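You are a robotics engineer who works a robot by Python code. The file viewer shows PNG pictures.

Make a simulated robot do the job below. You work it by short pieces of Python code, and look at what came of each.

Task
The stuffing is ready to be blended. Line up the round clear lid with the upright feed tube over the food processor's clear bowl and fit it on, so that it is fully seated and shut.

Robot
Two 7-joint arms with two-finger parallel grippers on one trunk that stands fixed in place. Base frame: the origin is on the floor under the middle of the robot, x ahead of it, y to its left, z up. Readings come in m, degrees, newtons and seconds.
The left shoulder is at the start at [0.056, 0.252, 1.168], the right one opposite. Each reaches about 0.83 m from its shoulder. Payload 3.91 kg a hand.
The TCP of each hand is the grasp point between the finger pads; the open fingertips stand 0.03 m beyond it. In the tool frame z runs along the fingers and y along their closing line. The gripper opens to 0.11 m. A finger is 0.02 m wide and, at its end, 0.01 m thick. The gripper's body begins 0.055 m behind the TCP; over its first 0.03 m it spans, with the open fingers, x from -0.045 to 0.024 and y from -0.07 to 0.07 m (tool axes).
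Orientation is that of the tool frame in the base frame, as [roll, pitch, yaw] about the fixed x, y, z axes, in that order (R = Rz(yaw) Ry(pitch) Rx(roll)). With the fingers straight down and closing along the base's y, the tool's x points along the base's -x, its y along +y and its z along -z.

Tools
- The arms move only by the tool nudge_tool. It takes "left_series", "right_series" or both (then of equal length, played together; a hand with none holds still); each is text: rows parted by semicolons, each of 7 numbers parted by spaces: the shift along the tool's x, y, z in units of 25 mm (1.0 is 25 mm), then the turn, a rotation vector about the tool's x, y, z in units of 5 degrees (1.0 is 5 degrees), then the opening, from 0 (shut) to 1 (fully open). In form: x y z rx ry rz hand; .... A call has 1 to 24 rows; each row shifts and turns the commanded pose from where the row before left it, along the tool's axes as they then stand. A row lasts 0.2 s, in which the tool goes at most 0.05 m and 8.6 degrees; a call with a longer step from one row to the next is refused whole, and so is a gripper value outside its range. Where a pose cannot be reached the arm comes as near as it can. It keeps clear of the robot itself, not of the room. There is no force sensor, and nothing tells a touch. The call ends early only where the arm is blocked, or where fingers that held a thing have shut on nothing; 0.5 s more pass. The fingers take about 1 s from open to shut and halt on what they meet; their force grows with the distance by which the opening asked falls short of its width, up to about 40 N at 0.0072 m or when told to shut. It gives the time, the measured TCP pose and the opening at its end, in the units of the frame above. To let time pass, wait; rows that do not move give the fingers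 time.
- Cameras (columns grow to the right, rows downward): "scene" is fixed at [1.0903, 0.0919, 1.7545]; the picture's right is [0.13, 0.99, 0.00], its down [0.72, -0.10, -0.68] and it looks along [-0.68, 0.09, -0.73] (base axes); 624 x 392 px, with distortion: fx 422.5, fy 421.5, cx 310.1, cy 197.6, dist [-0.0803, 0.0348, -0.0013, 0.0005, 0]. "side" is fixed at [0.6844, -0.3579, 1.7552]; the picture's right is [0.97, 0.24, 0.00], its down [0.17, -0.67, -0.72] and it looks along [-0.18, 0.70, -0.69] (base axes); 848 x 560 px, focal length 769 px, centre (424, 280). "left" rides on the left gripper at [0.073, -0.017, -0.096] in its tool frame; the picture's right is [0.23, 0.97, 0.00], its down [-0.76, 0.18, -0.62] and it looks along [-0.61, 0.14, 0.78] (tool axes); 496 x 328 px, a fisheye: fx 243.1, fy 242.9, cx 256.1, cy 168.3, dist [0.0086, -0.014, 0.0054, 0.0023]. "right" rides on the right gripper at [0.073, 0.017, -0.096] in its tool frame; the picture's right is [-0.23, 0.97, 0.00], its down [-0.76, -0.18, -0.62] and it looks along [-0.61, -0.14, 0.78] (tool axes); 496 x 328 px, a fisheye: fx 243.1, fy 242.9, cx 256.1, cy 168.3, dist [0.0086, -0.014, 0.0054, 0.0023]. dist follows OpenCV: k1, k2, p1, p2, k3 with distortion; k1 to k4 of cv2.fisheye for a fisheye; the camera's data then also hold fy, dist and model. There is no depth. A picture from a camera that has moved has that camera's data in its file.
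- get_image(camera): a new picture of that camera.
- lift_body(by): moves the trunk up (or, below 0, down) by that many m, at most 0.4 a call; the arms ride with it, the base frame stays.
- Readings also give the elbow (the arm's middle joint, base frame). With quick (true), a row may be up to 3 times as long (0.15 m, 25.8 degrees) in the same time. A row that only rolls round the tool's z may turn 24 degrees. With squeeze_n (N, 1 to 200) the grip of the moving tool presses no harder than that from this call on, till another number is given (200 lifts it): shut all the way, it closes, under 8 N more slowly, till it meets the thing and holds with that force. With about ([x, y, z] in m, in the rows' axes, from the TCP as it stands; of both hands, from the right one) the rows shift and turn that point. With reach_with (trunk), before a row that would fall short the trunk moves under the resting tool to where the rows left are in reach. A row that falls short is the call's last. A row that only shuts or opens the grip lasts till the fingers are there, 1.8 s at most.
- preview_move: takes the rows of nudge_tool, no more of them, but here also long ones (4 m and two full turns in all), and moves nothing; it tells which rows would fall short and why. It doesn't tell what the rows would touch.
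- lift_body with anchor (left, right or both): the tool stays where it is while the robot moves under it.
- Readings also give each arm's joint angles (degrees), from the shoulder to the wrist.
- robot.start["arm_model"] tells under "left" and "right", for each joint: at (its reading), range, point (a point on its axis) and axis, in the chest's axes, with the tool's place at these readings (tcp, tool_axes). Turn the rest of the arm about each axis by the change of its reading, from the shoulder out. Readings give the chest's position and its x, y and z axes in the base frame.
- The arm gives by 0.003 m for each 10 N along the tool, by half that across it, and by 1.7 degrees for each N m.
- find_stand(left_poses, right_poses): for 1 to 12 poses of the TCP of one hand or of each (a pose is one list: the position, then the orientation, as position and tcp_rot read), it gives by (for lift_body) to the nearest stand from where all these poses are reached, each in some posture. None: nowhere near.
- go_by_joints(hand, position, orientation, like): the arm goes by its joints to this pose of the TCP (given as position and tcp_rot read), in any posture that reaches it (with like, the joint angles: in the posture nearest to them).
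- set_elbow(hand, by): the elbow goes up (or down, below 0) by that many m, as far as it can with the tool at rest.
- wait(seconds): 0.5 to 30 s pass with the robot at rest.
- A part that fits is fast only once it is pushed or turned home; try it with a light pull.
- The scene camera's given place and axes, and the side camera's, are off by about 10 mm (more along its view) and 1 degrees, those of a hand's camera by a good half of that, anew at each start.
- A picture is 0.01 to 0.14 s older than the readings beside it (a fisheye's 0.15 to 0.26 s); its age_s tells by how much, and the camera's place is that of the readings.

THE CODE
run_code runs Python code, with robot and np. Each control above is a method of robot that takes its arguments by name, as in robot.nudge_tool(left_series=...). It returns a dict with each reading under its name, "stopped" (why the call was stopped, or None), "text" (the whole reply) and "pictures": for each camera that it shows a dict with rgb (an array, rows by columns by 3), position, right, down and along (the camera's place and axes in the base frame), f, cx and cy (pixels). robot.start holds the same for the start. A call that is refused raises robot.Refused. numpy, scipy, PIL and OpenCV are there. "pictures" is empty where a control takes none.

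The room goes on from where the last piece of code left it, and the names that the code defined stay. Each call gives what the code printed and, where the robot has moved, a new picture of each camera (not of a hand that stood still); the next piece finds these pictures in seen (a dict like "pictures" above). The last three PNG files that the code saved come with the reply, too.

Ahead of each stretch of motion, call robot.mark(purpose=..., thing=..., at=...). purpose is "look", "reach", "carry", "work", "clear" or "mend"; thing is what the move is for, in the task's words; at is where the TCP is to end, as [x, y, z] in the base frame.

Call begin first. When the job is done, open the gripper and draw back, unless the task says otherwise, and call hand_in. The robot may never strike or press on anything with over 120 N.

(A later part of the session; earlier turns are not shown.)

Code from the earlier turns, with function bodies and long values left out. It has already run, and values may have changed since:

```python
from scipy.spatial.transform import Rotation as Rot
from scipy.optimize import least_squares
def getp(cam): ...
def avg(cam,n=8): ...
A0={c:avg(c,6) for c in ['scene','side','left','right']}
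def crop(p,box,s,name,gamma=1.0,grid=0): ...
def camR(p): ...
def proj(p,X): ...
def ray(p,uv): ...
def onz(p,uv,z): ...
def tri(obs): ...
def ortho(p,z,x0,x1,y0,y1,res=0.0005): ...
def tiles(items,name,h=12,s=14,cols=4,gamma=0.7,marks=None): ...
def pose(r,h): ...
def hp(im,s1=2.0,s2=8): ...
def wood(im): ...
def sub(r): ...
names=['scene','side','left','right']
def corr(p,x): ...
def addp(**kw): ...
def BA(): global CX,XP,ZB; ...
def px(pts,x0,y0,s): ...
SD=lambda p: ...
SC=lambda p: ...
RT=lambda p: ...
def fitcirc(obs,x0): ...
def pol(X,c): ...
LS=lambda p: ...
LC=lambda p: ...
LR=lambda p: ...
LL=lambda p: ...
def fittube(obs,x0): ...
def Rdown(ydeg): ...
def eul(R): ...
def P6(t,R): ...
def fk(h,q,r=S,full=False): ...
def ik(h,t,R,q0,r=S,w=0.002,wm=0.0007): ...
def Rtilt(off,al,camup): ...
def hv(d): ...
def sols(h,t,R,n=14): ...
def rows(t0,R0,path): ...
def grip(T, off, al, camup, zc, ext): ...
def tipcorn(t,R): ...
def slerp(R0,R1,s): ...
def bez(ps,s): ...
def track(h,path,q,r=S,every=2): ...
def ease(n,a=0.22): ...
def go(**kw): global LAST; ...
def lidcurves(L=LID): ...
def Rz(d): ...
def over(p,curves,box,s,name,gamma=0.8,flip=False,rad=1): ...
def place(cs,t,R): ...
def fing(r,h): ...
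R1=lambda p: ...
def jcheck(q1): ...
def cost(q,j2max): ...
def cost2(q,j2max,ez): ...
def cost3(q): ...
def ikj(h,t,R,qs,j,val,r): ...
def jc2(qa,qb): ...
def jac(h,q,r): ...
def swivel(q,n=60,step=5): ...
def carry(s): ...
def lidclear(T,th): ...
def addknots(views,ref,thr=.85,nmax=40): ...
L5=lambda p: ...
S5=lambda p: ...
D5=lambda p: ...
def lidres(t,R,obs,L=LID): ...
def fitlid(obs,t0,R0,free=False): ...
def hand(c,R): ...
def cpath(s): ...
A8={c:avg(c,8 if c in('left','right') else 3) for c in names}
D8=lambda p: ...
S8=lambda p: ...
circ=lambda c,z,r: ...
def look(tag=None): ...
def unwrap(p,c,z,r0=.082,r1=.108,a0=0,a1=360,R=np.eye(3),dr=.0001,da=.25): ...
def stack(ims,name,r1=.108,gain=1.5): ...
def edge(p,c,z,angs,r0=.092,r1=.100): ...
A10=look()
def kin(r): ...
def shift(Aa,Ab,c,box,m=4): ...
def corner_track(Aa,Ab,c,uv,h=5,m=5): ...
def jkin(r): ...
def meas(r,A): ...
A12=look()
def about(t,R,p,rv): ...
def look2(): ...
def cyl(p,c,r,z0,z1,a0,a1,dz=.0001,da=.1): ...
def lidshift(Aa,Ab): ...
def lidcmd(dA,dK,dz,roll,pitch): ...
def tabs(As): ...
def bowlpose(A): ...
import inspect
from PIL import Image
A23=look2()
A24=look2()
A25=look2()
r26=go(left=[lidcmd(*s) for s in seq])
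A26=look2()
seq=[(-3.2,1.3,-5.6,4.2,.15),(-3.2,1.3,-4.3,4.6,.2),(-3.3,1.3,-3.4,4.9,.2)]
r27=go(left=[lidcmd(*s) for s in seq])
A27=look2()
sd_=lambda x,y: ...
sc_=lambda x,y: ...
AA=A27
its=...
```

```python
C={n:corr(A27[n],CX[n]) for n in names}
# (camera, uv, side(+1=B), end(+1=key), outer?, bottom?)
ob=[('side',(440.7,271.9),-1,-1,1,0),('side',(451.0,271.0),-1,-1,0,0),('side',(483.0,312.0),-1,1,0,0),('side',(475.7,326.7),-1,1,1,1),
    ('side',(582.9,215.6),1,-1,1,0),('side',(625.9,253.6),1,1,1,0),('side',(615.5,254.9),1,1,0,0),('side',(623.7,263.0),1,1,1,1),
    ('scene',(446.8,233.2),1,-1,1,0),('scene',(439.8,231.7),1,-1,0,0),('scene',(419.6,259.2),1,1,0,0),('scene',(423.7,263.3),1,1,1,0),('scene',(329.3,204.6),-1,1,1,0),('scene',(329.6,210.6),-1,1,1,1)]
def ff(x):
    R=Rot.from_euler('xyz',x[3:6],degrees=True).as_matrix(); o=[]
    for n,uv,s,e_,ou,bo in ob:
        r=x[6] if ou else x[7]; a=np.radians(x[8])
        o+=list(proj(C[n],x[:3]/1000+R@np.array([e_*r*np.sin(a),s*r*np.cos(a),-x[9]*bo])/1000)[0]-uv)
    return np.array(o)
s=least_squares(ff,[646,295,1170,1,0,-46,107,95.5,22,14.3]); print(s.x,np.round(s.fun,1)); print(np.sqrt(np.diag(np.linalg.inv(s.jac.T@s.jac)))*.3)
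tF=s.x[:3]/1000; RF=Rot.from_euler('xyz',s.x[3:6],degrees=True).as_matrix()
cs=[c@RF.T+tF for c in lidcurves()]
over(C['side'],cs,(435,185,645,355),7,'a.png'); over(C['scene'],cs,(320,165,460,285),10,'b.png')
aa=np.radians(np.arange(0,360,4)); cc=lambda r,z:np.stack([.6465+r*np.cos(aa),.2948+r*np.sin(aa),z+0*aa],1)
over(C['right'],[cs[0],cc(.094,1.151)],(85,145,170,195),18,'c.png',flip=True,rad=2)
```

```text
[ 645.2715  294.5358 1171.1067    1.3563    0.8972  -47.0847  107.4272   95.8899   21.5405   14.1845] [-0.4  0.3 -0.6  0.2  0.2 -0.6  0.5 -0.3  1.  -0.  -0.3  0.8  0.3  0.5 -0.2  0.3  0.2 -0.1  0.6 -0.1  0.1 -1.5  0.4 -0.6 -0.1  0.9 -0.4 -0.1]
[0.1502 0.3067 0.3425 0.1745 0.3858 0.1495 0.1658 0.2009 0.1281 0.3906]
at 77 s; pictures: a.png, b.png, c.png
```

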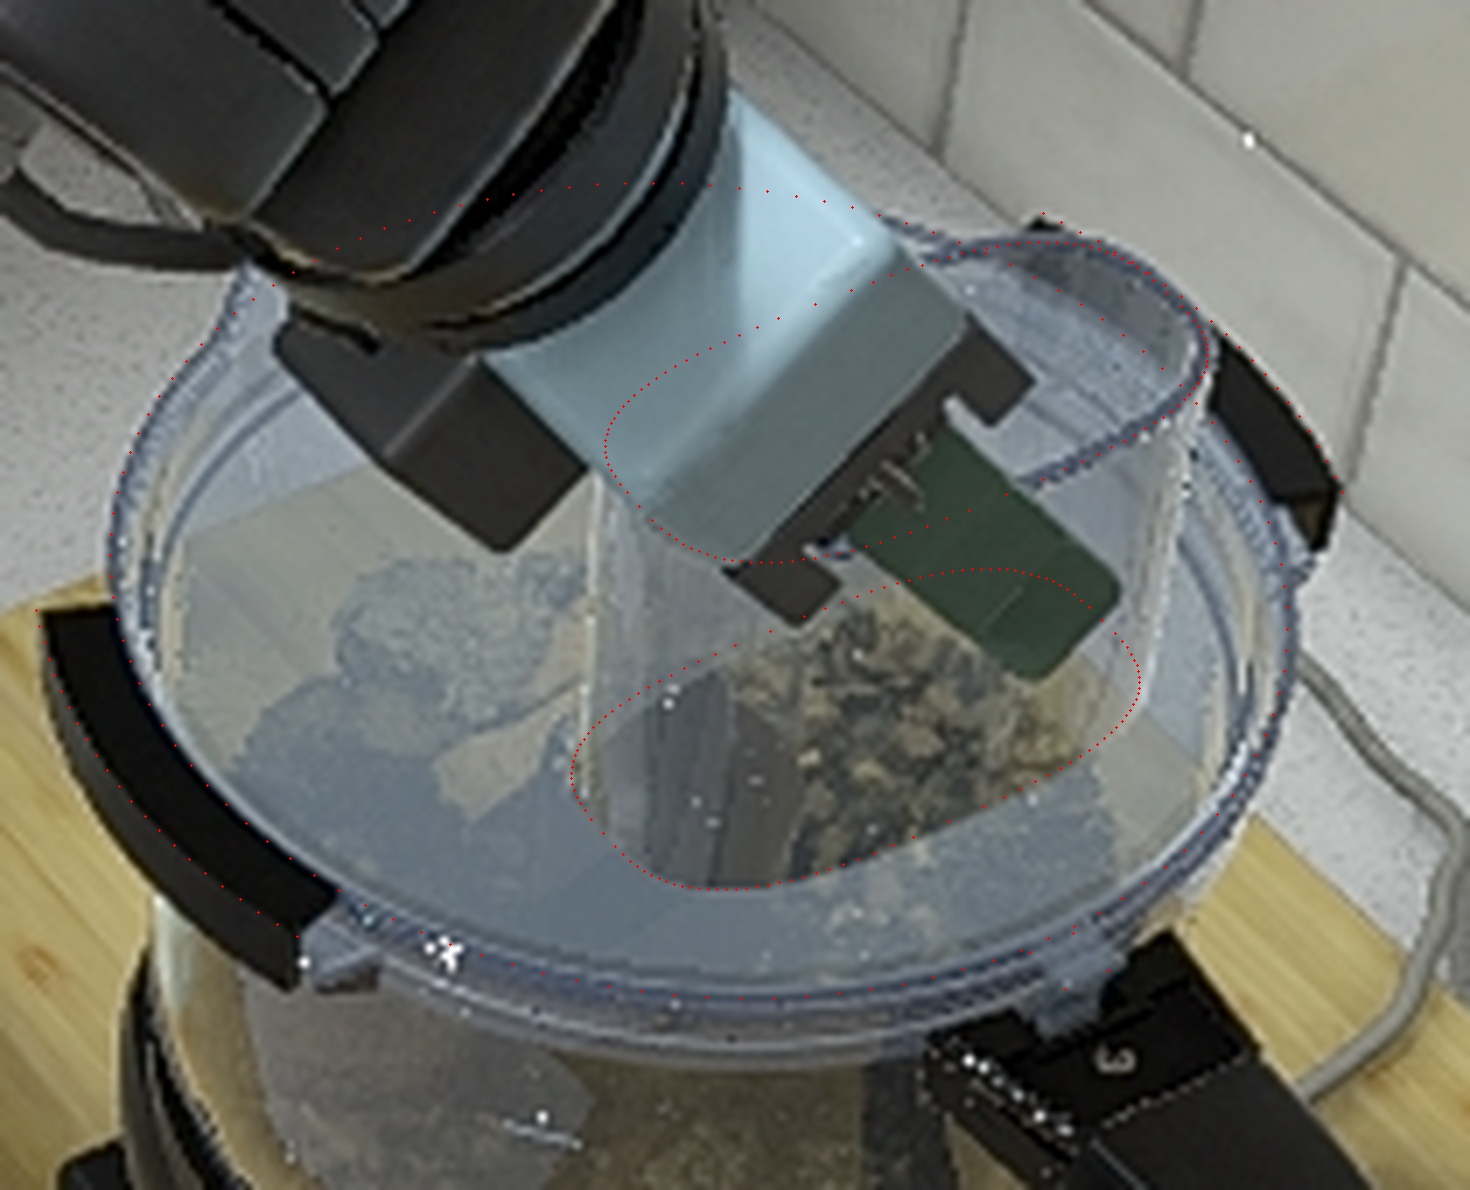

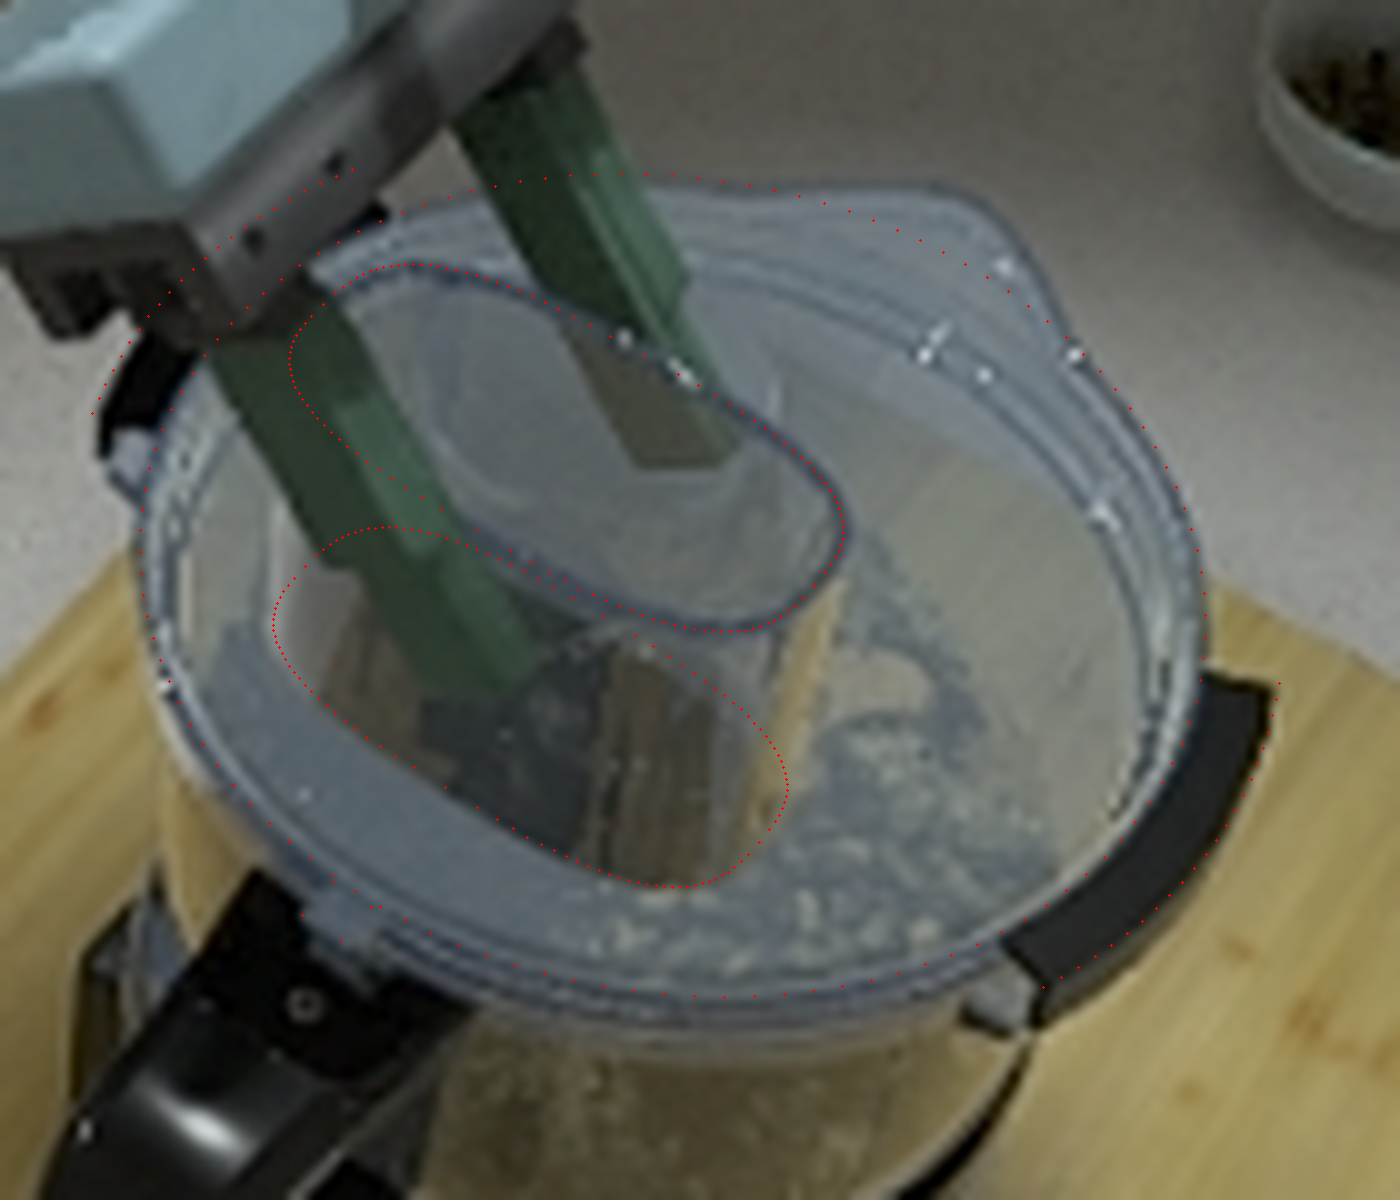

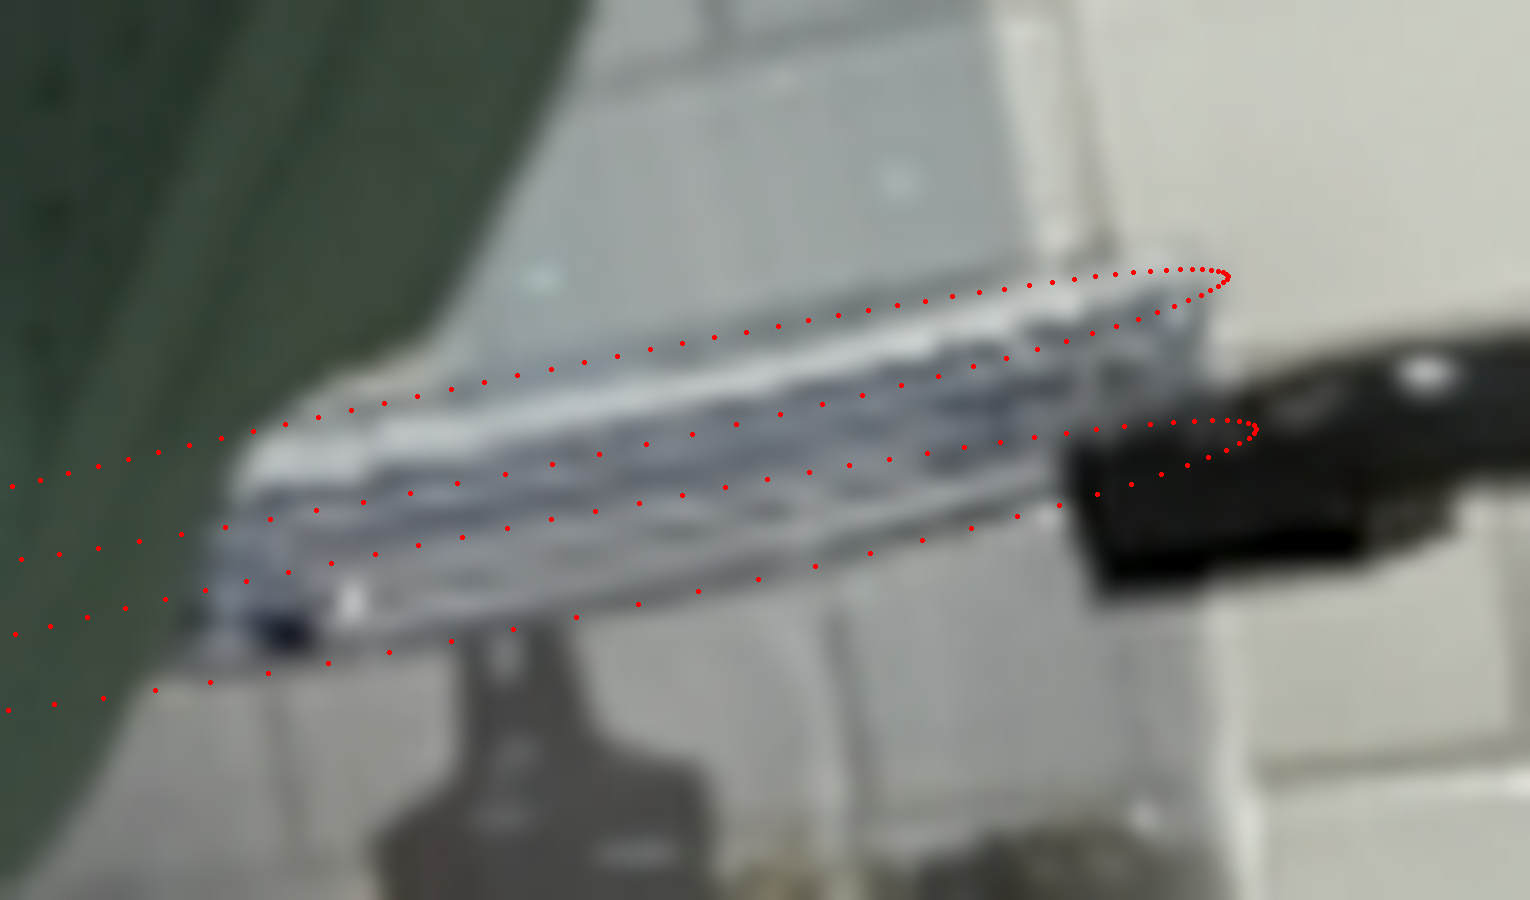

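```python
seq=[(-3.5,1.2,-4.4,5.1,0),(-3.8,1.1,-5.4,5.35,-.25),(-4.2,1.0,-6.1,5.55,-.45),(-4.8,1.0,-6.4,5.6,-.5)]
r28=go(left=[lidcmd(*s) for s in seq])
A28=look2(); print(kin(r28),jkin(r28)); lidshift(A27,A28)
print('left cam tabB',shift(A8,A28,'left',(170,14,262,40),12))
tabs([A23,A27,A28])
```

```text
time: 77.7
left_position: [0.6673, 0.251, 1.2398]
left_tcp_rot: [179.7, -40.2, 44.1]
left_gripper_width: 0.0518
left_joint angles: [149.9, 19.4, -117.2, 64.7, -93.6, 87.4, 81.8]
left_elbow: [0.3256, 0.3364, 1.3443]
right_position: [0.5128, -0.1309, 1.1911]
right_tcp_rot: [179.9, 55.2, -64.9]
right_gripper_width: 0.1084
right_joint angles: [109.9, 34.1, -58.4, 75.8, 132.3, -95.9, -60.2]
right_elbow: [0.3476, -0.4148, 1.1653]
left joints allow a turn about the tool's z of: [250.0, -90.0]
trunk travel left (down, up): [-0.429, 0.086]
chest position: [0.0366, -0.001, 1.1747]
chest axes: [[0.9159, 0.0003, -0.4014], [0.0, 1.0, 0.0007], [0.4014, -0.0006, 0.9159]]
left err mm [-2.6466 -3.0564  3.6563] deg [0.1355 0.8251 0.2529]
right err mm [-1.3588 -0.4786 -0.8479] deg [0.157  0.1365 0.182 ]
(array([0.647 , 0.2956, 1.1708]), array([  5.1 ,   0.17, -45.97])) (array([0.6485, 0.2955, 1.1705]), array([  4.99,   0.05, -45.99]))
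tabA (-0.01, 0.09) tabB (-0.02, 0.1) tube (-0.12, 0.04) handle (0.03, -0.02) base (-0.01, 0.01)
left cam tabB (0.49, 6.88)
at 78 s; pictures: scene, side, a.png, b.png, c.png
```

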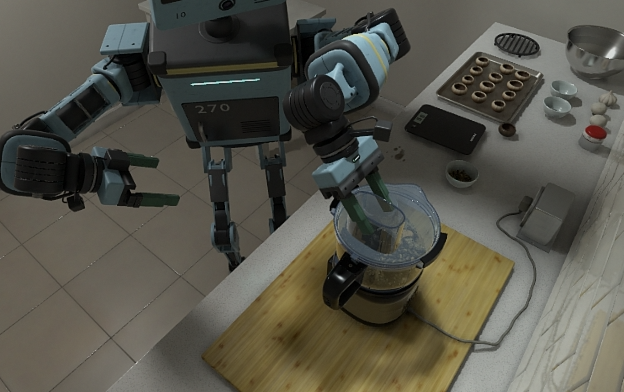

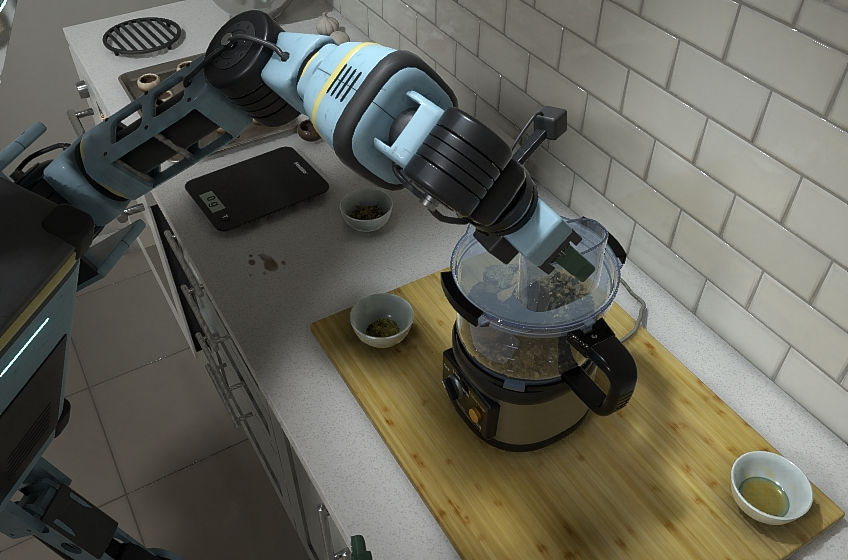

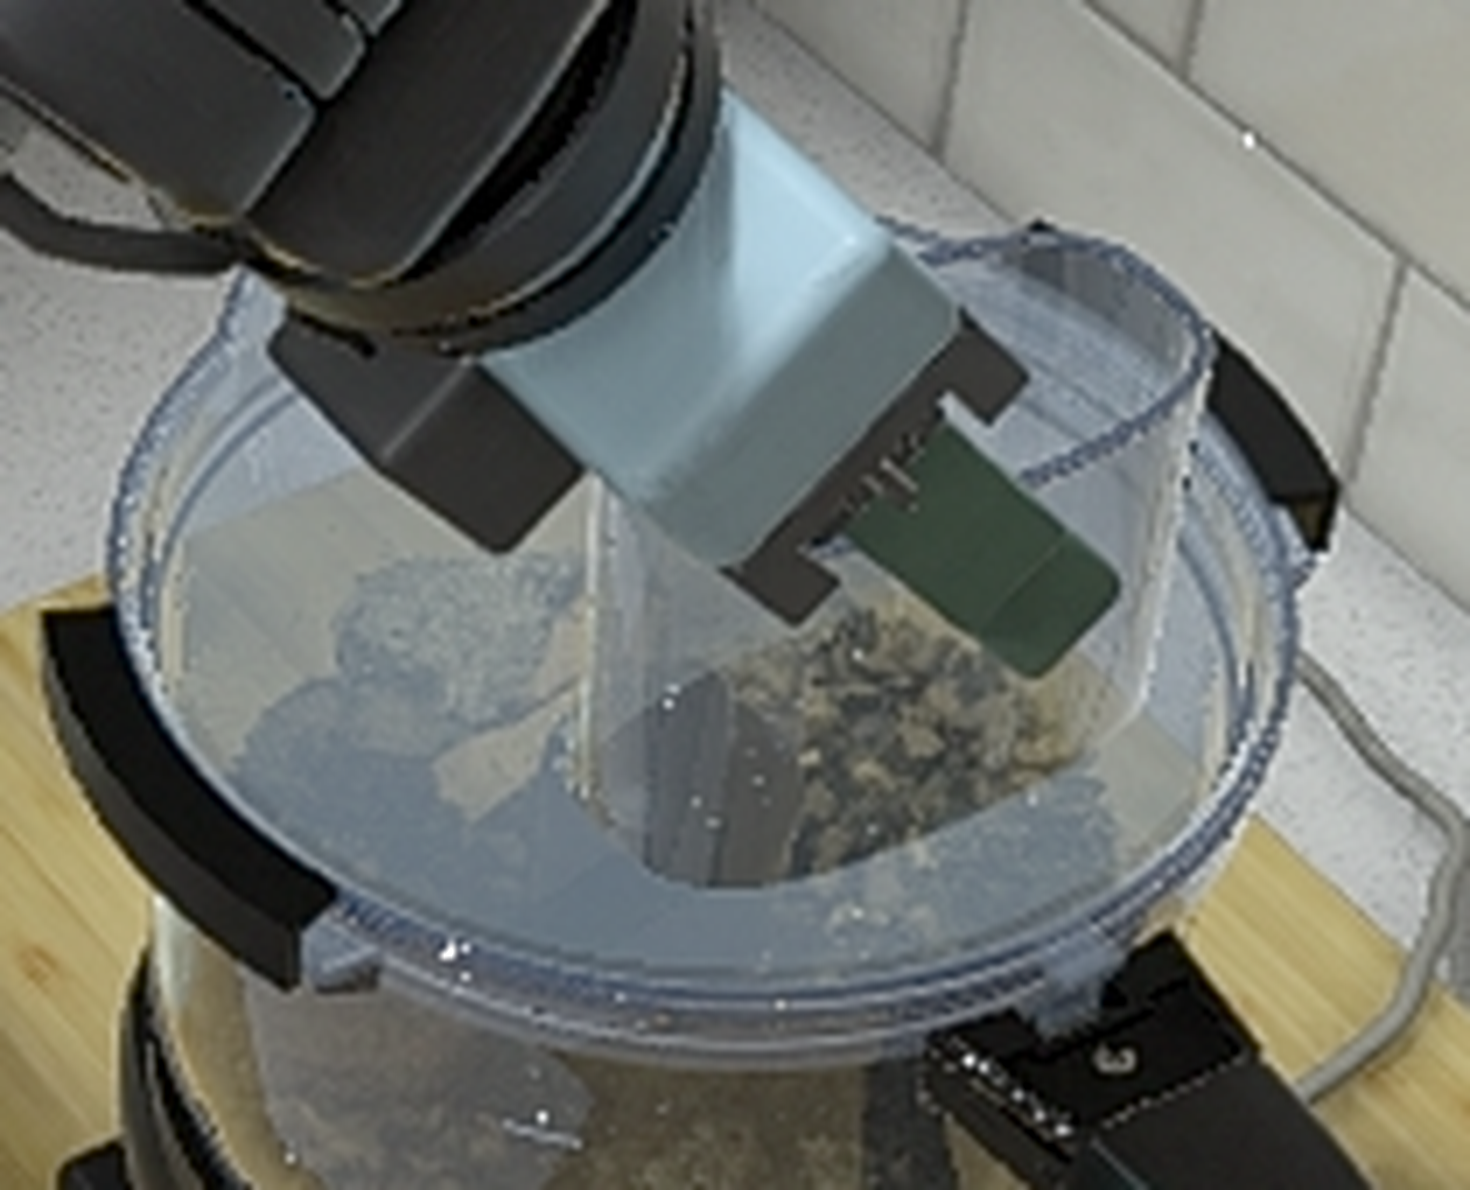

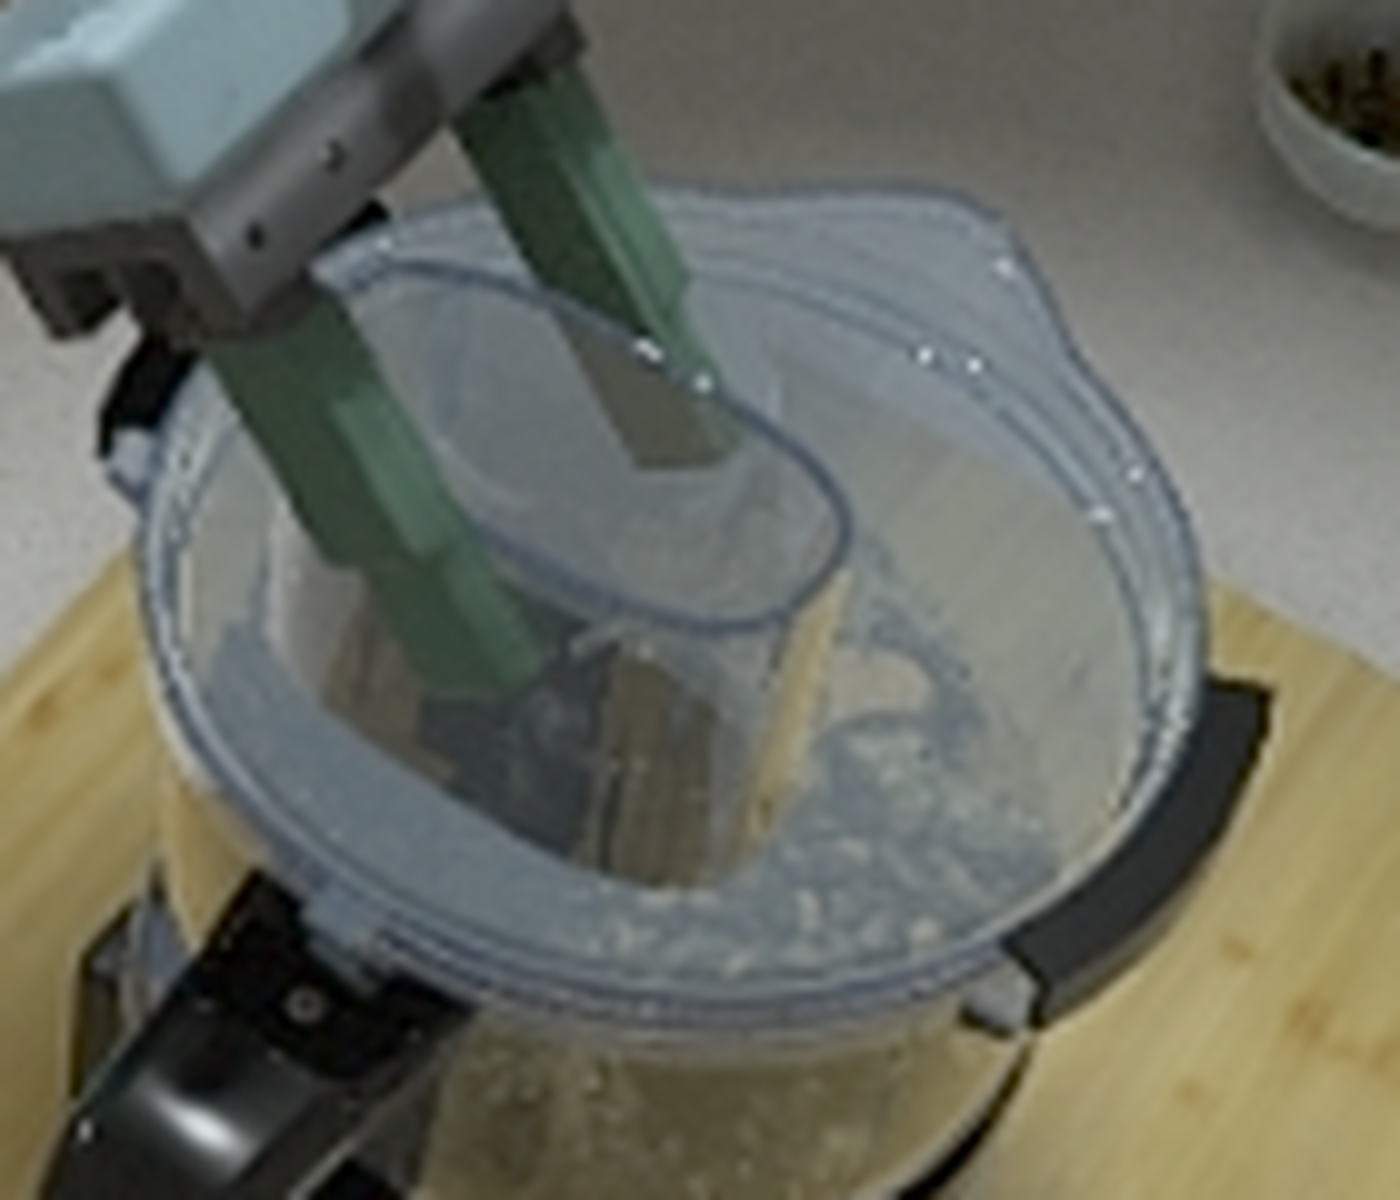

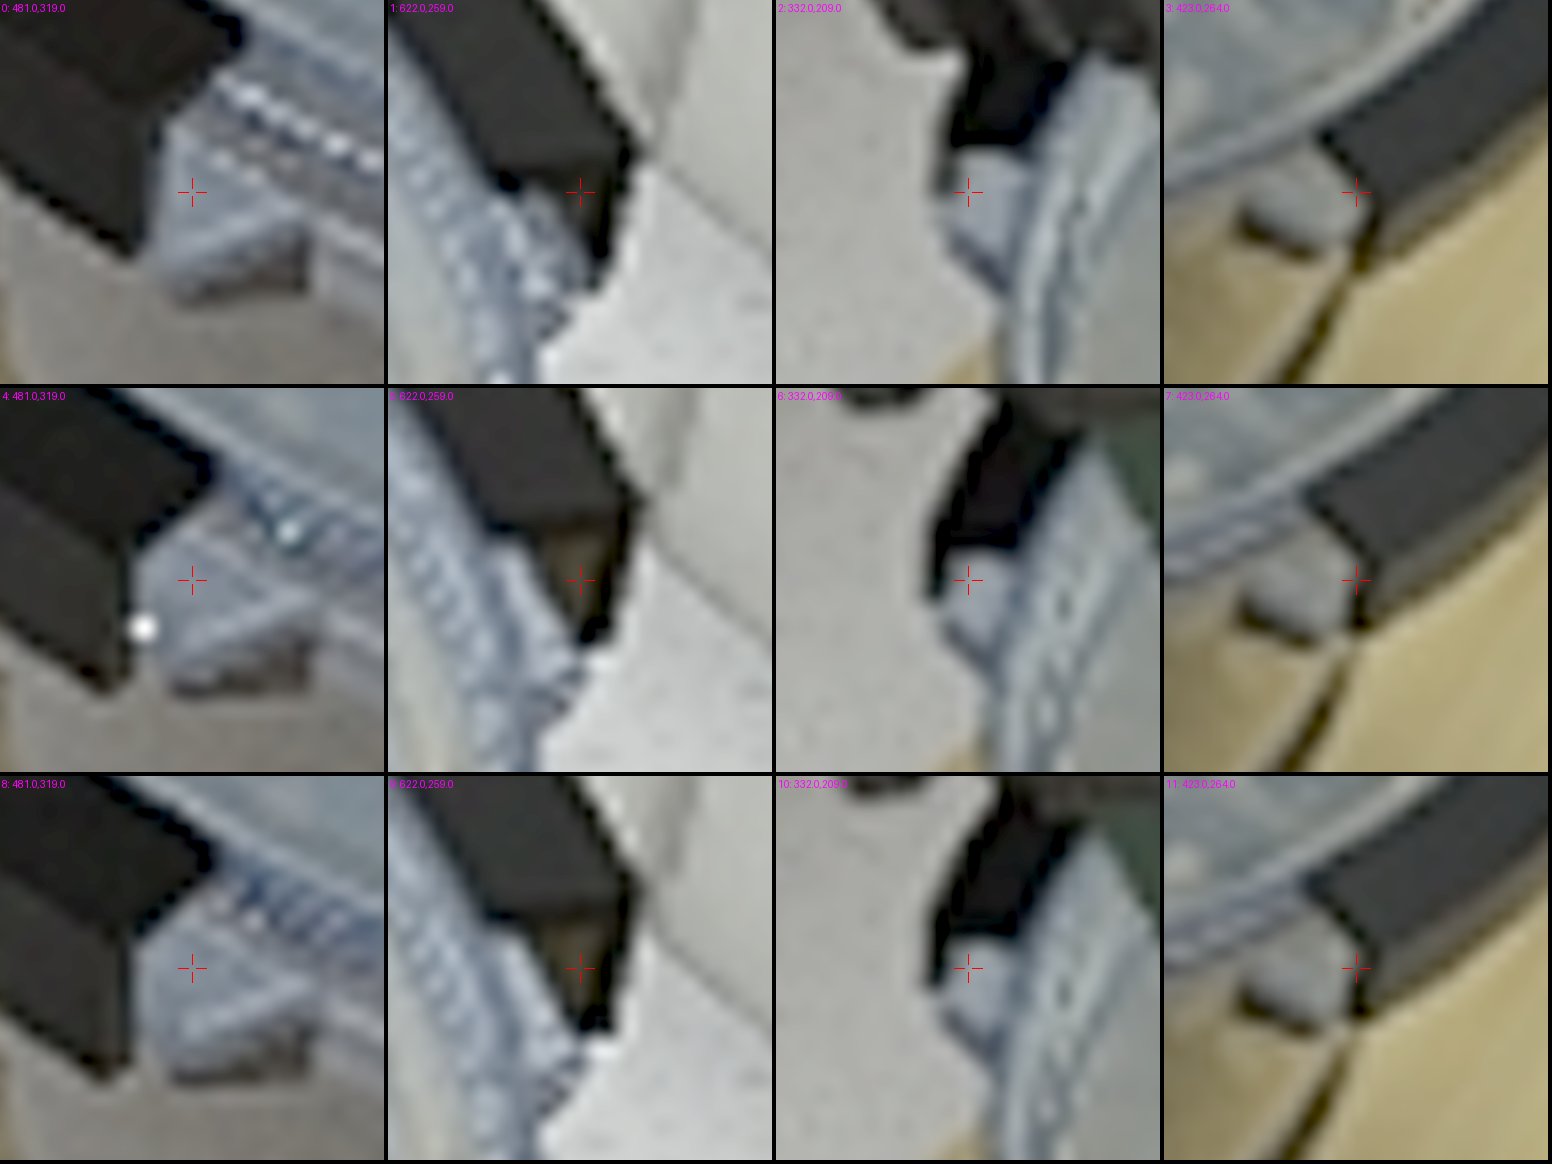

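```python
seq=[(-5,1.0,-6.2,5.1,-.5),(-5,1.0,-6.6,4.5,-.55),(-5,1.0,-7.4,3.9,-.6),(-4.8,1.0,-8.6,3.4,-.65),(-4.6,1.0,-10,3.0,-.7)]
r29=go(left=[lidcmd(*s) for s in seq])
A29=look2(); print(kin(r29),jkin(r29)); lidshift(A28,A29)
print('left cam tabB',shift(A8,A29,'left',(170,14,262,40),12))
tabs([A23,A28,A29])
```

```text
time: 79.1
left_position: [0.6685, 0.2529, 1.2402]
left_tcp_rot: [179.6, -39.3, 43.8]
left_gripper_width: 0.0518
left_joint angles: [149.5, 19.4, -116.8, 63.5, -93.1, 87.5, 80.5]
left_elbow: [0.3235, 0.3358, 1.3461]
right_position: [0.5122, -0.1311, 1.1916]
right_tcp_rot: [179.8, 55.2, -64.8]
right_gripper_width: 0.1084
right_joint angles: [109.9, 34.1, -58.4, 75.8, 132.3, -95.9, -60.2]
right_elbow: [0.3466, -0.4171, 1.1622]
left joints allow a turn about the tool's z of: [250.0, -90.0]
trunk travel left (down, up): [-0.429, 0.086]
chest position: [0.0353, -0.0007, 1.1744]
chest axes: [[0.9162, 0.0005, -0.4008], [0.0, 1.0, 0.0012], [0.4008, -0.0011, 0.9162]]
left err mm [-3.8043 -3.8252  6.8257] deg [ 1.4013 -0.3197 -0.1114]
right err mm [-1.9588 -0.6786 -0.3479] deg [0.1326 0.1885 0.364 ]
(array([0.6477, 0.2968, 1.1709]), array([  4.2 ,   0.09, -46.34])) (array([0.6496, 0.297 , 1.1702]), array([  4.12,   0.15, -46.21]))
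tabA (0.81, -0.88) tabB (0.7, 0.0) tube (1.33, -0.47) handle (0.71, -0.69) base (0.07, -0.13)
left cam tabB (0.05, 6.09)
at 81 s; pictures: scene, side, a.png, b.png, c.png
```

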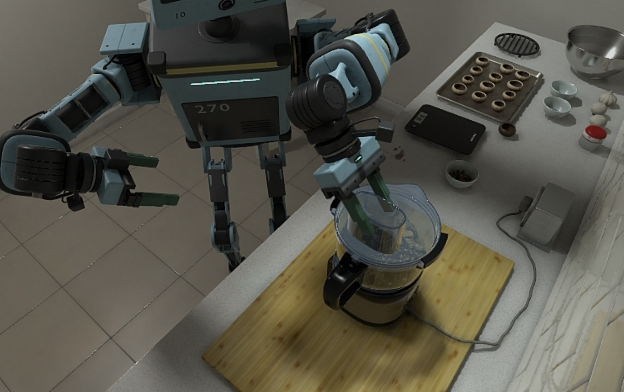

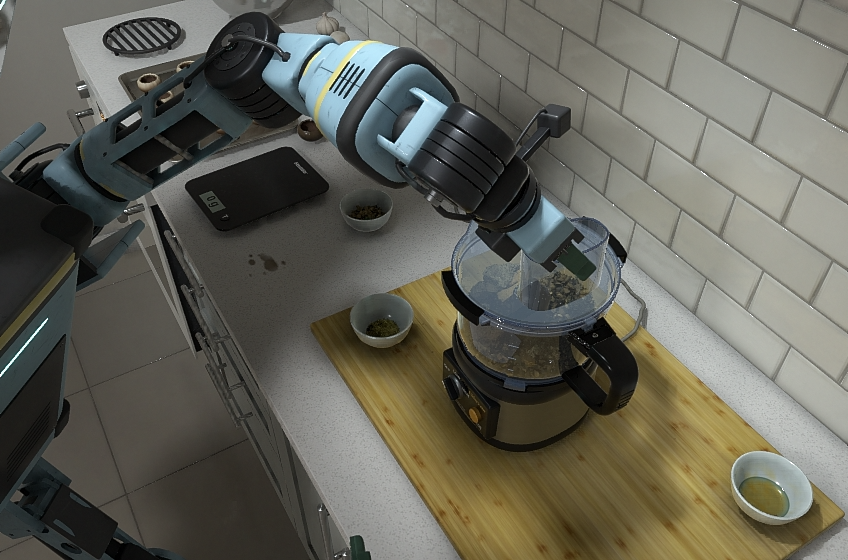

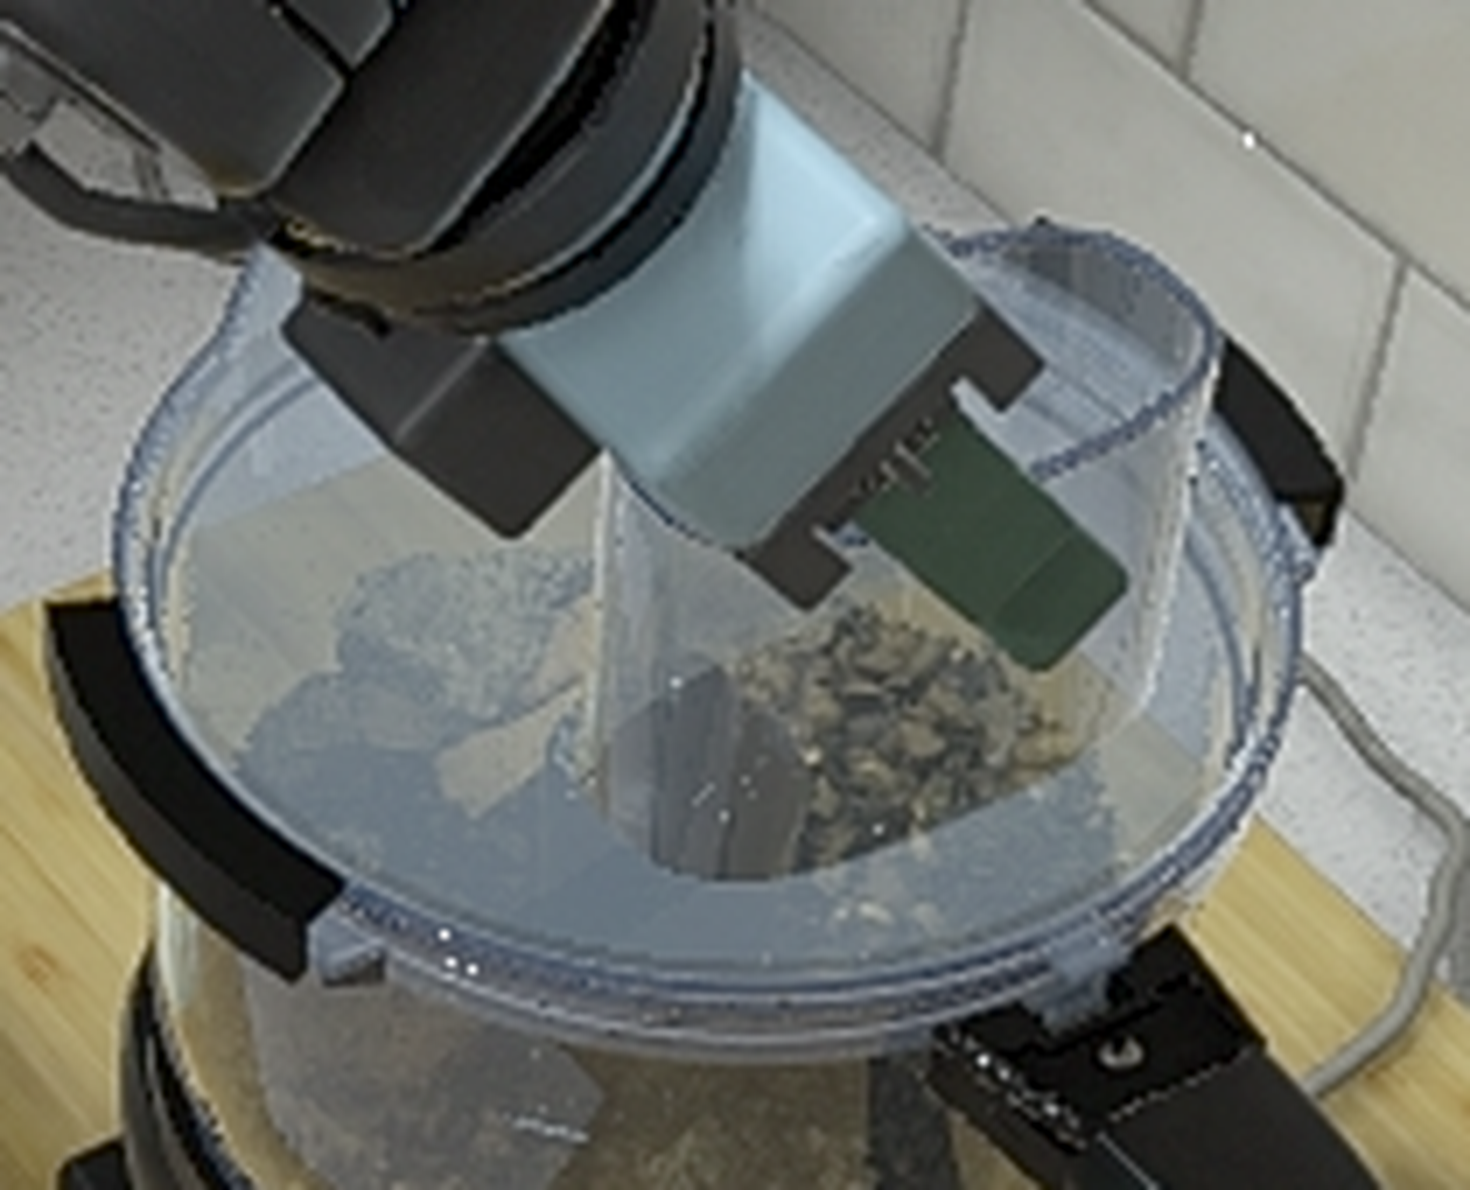

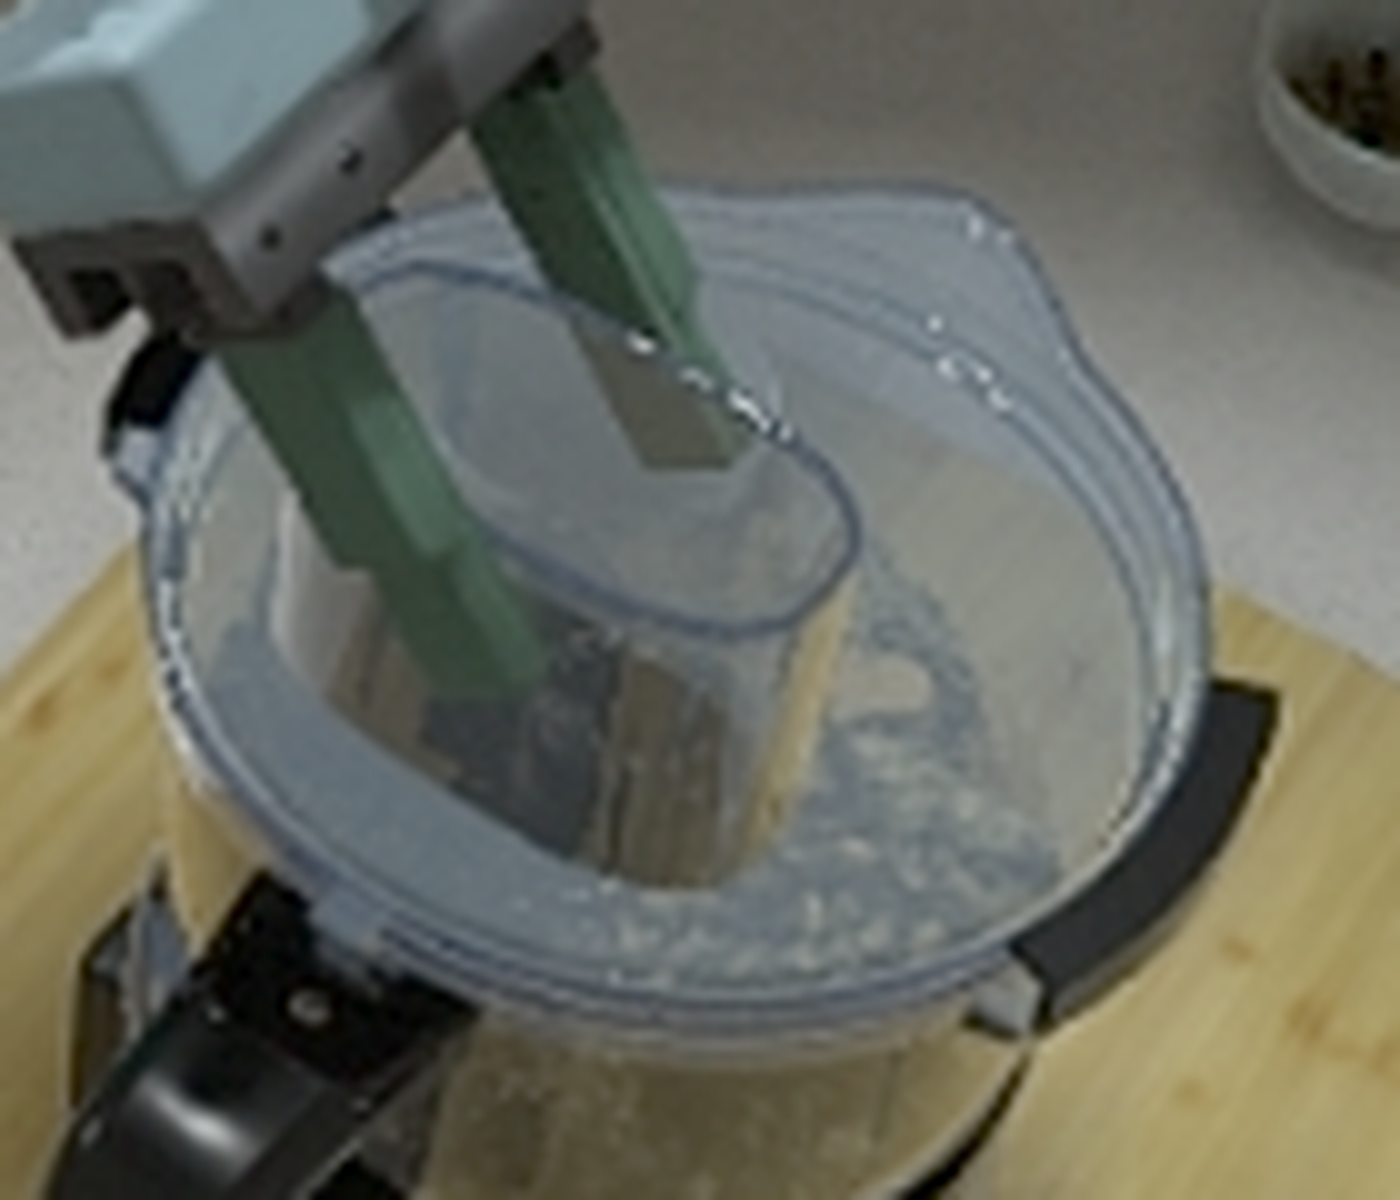

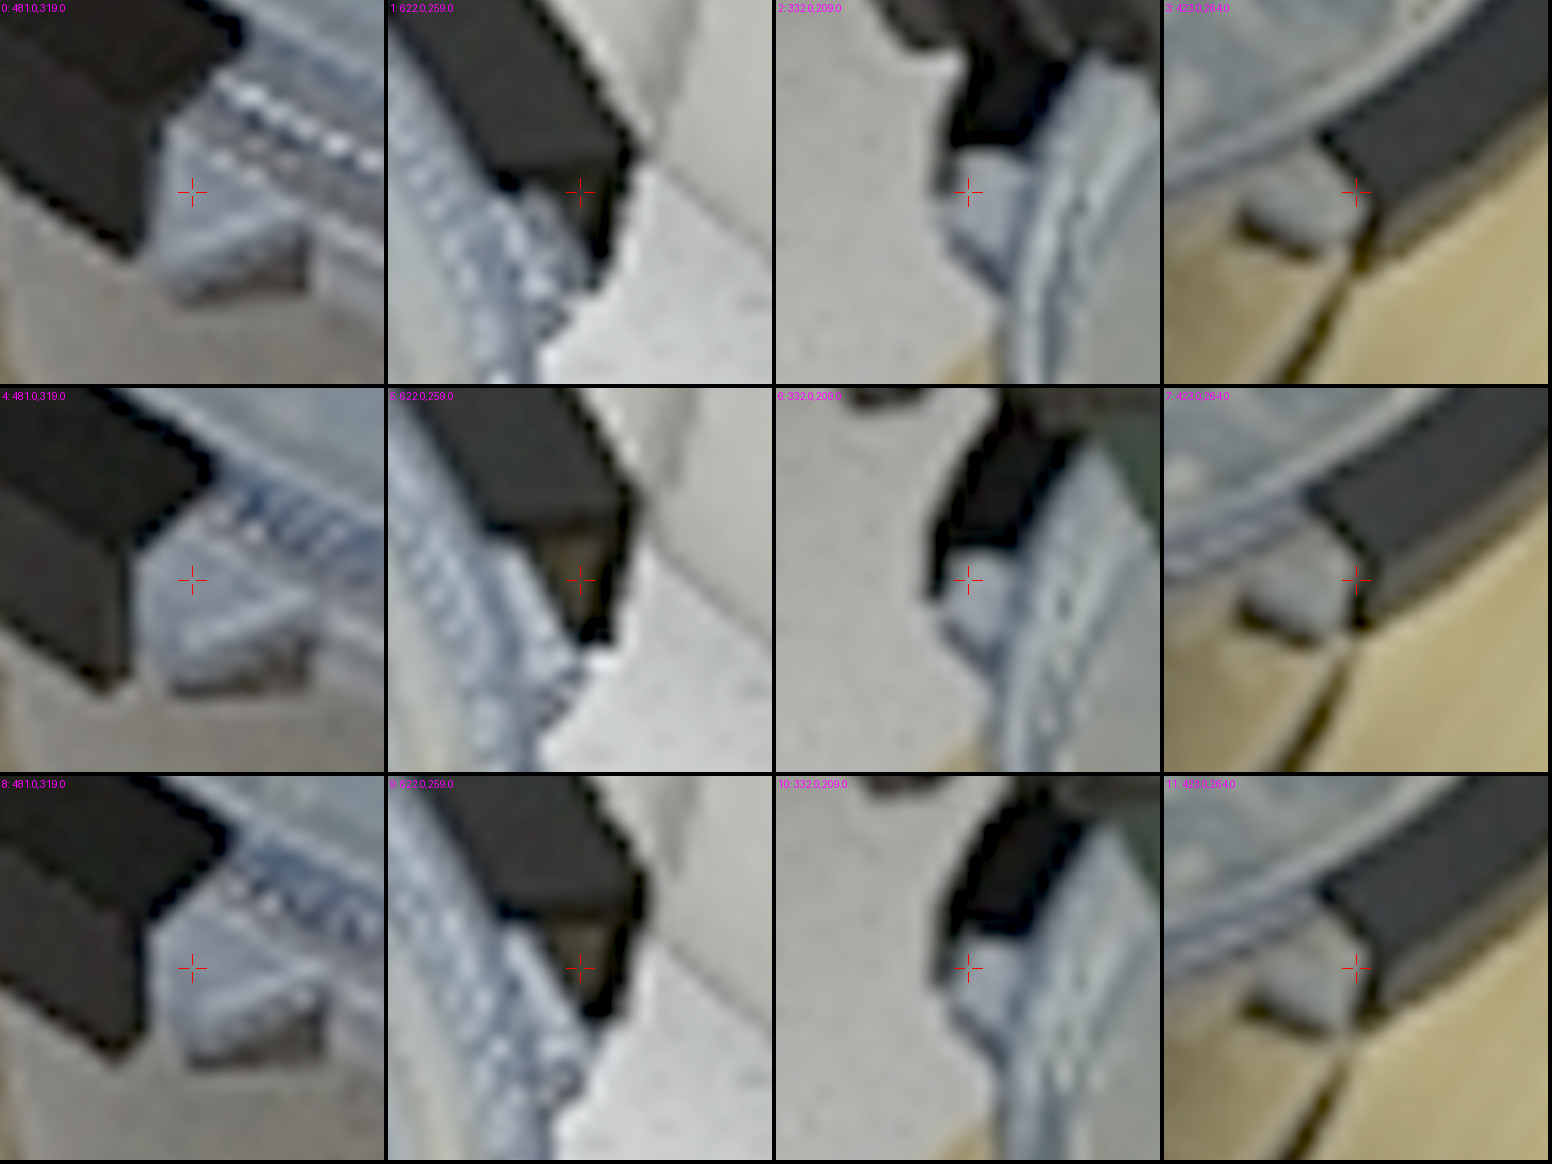

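```python
o=[np.array(crop(AA['side'],(560,305,625,360),12,None,0.45)) for AA in (A0,A8)]
o2=[np.array(crop(AA['side'],(560,305,625,360),12,None,0.45)) for AA in (A24,A29)]
Image.fromarray(np.vstack([np.hstack(o),np.hstack(o2)])).save('a.png')
o=[np.array(crop(AA['scene'],(330,243,378,283),16,None,0.45)) for AA in (A0,A8)]
o2=[np.array(crop(AA['scene'],(330,243,378,283),16,None,0.45)) for AA in (A24,A29)]
Image.fromarray(np.vstack([np.hstack(o),np.hstack(o2)])).save('b.png')
tiles([(AA['side'],(622,250)) for AA in (A8,A10,A12,A24)]+[(AA['scene'],(424,261)) for AA in (A8,A10,A12,A24)]+[(AA['scene'],(331,204)) for AA in (A8,A10,A12,A24)],'c.png',h=14,s=14,gamma=.5)
```

```text
at 81 s; pictures: a.png, b.png, c.png
```

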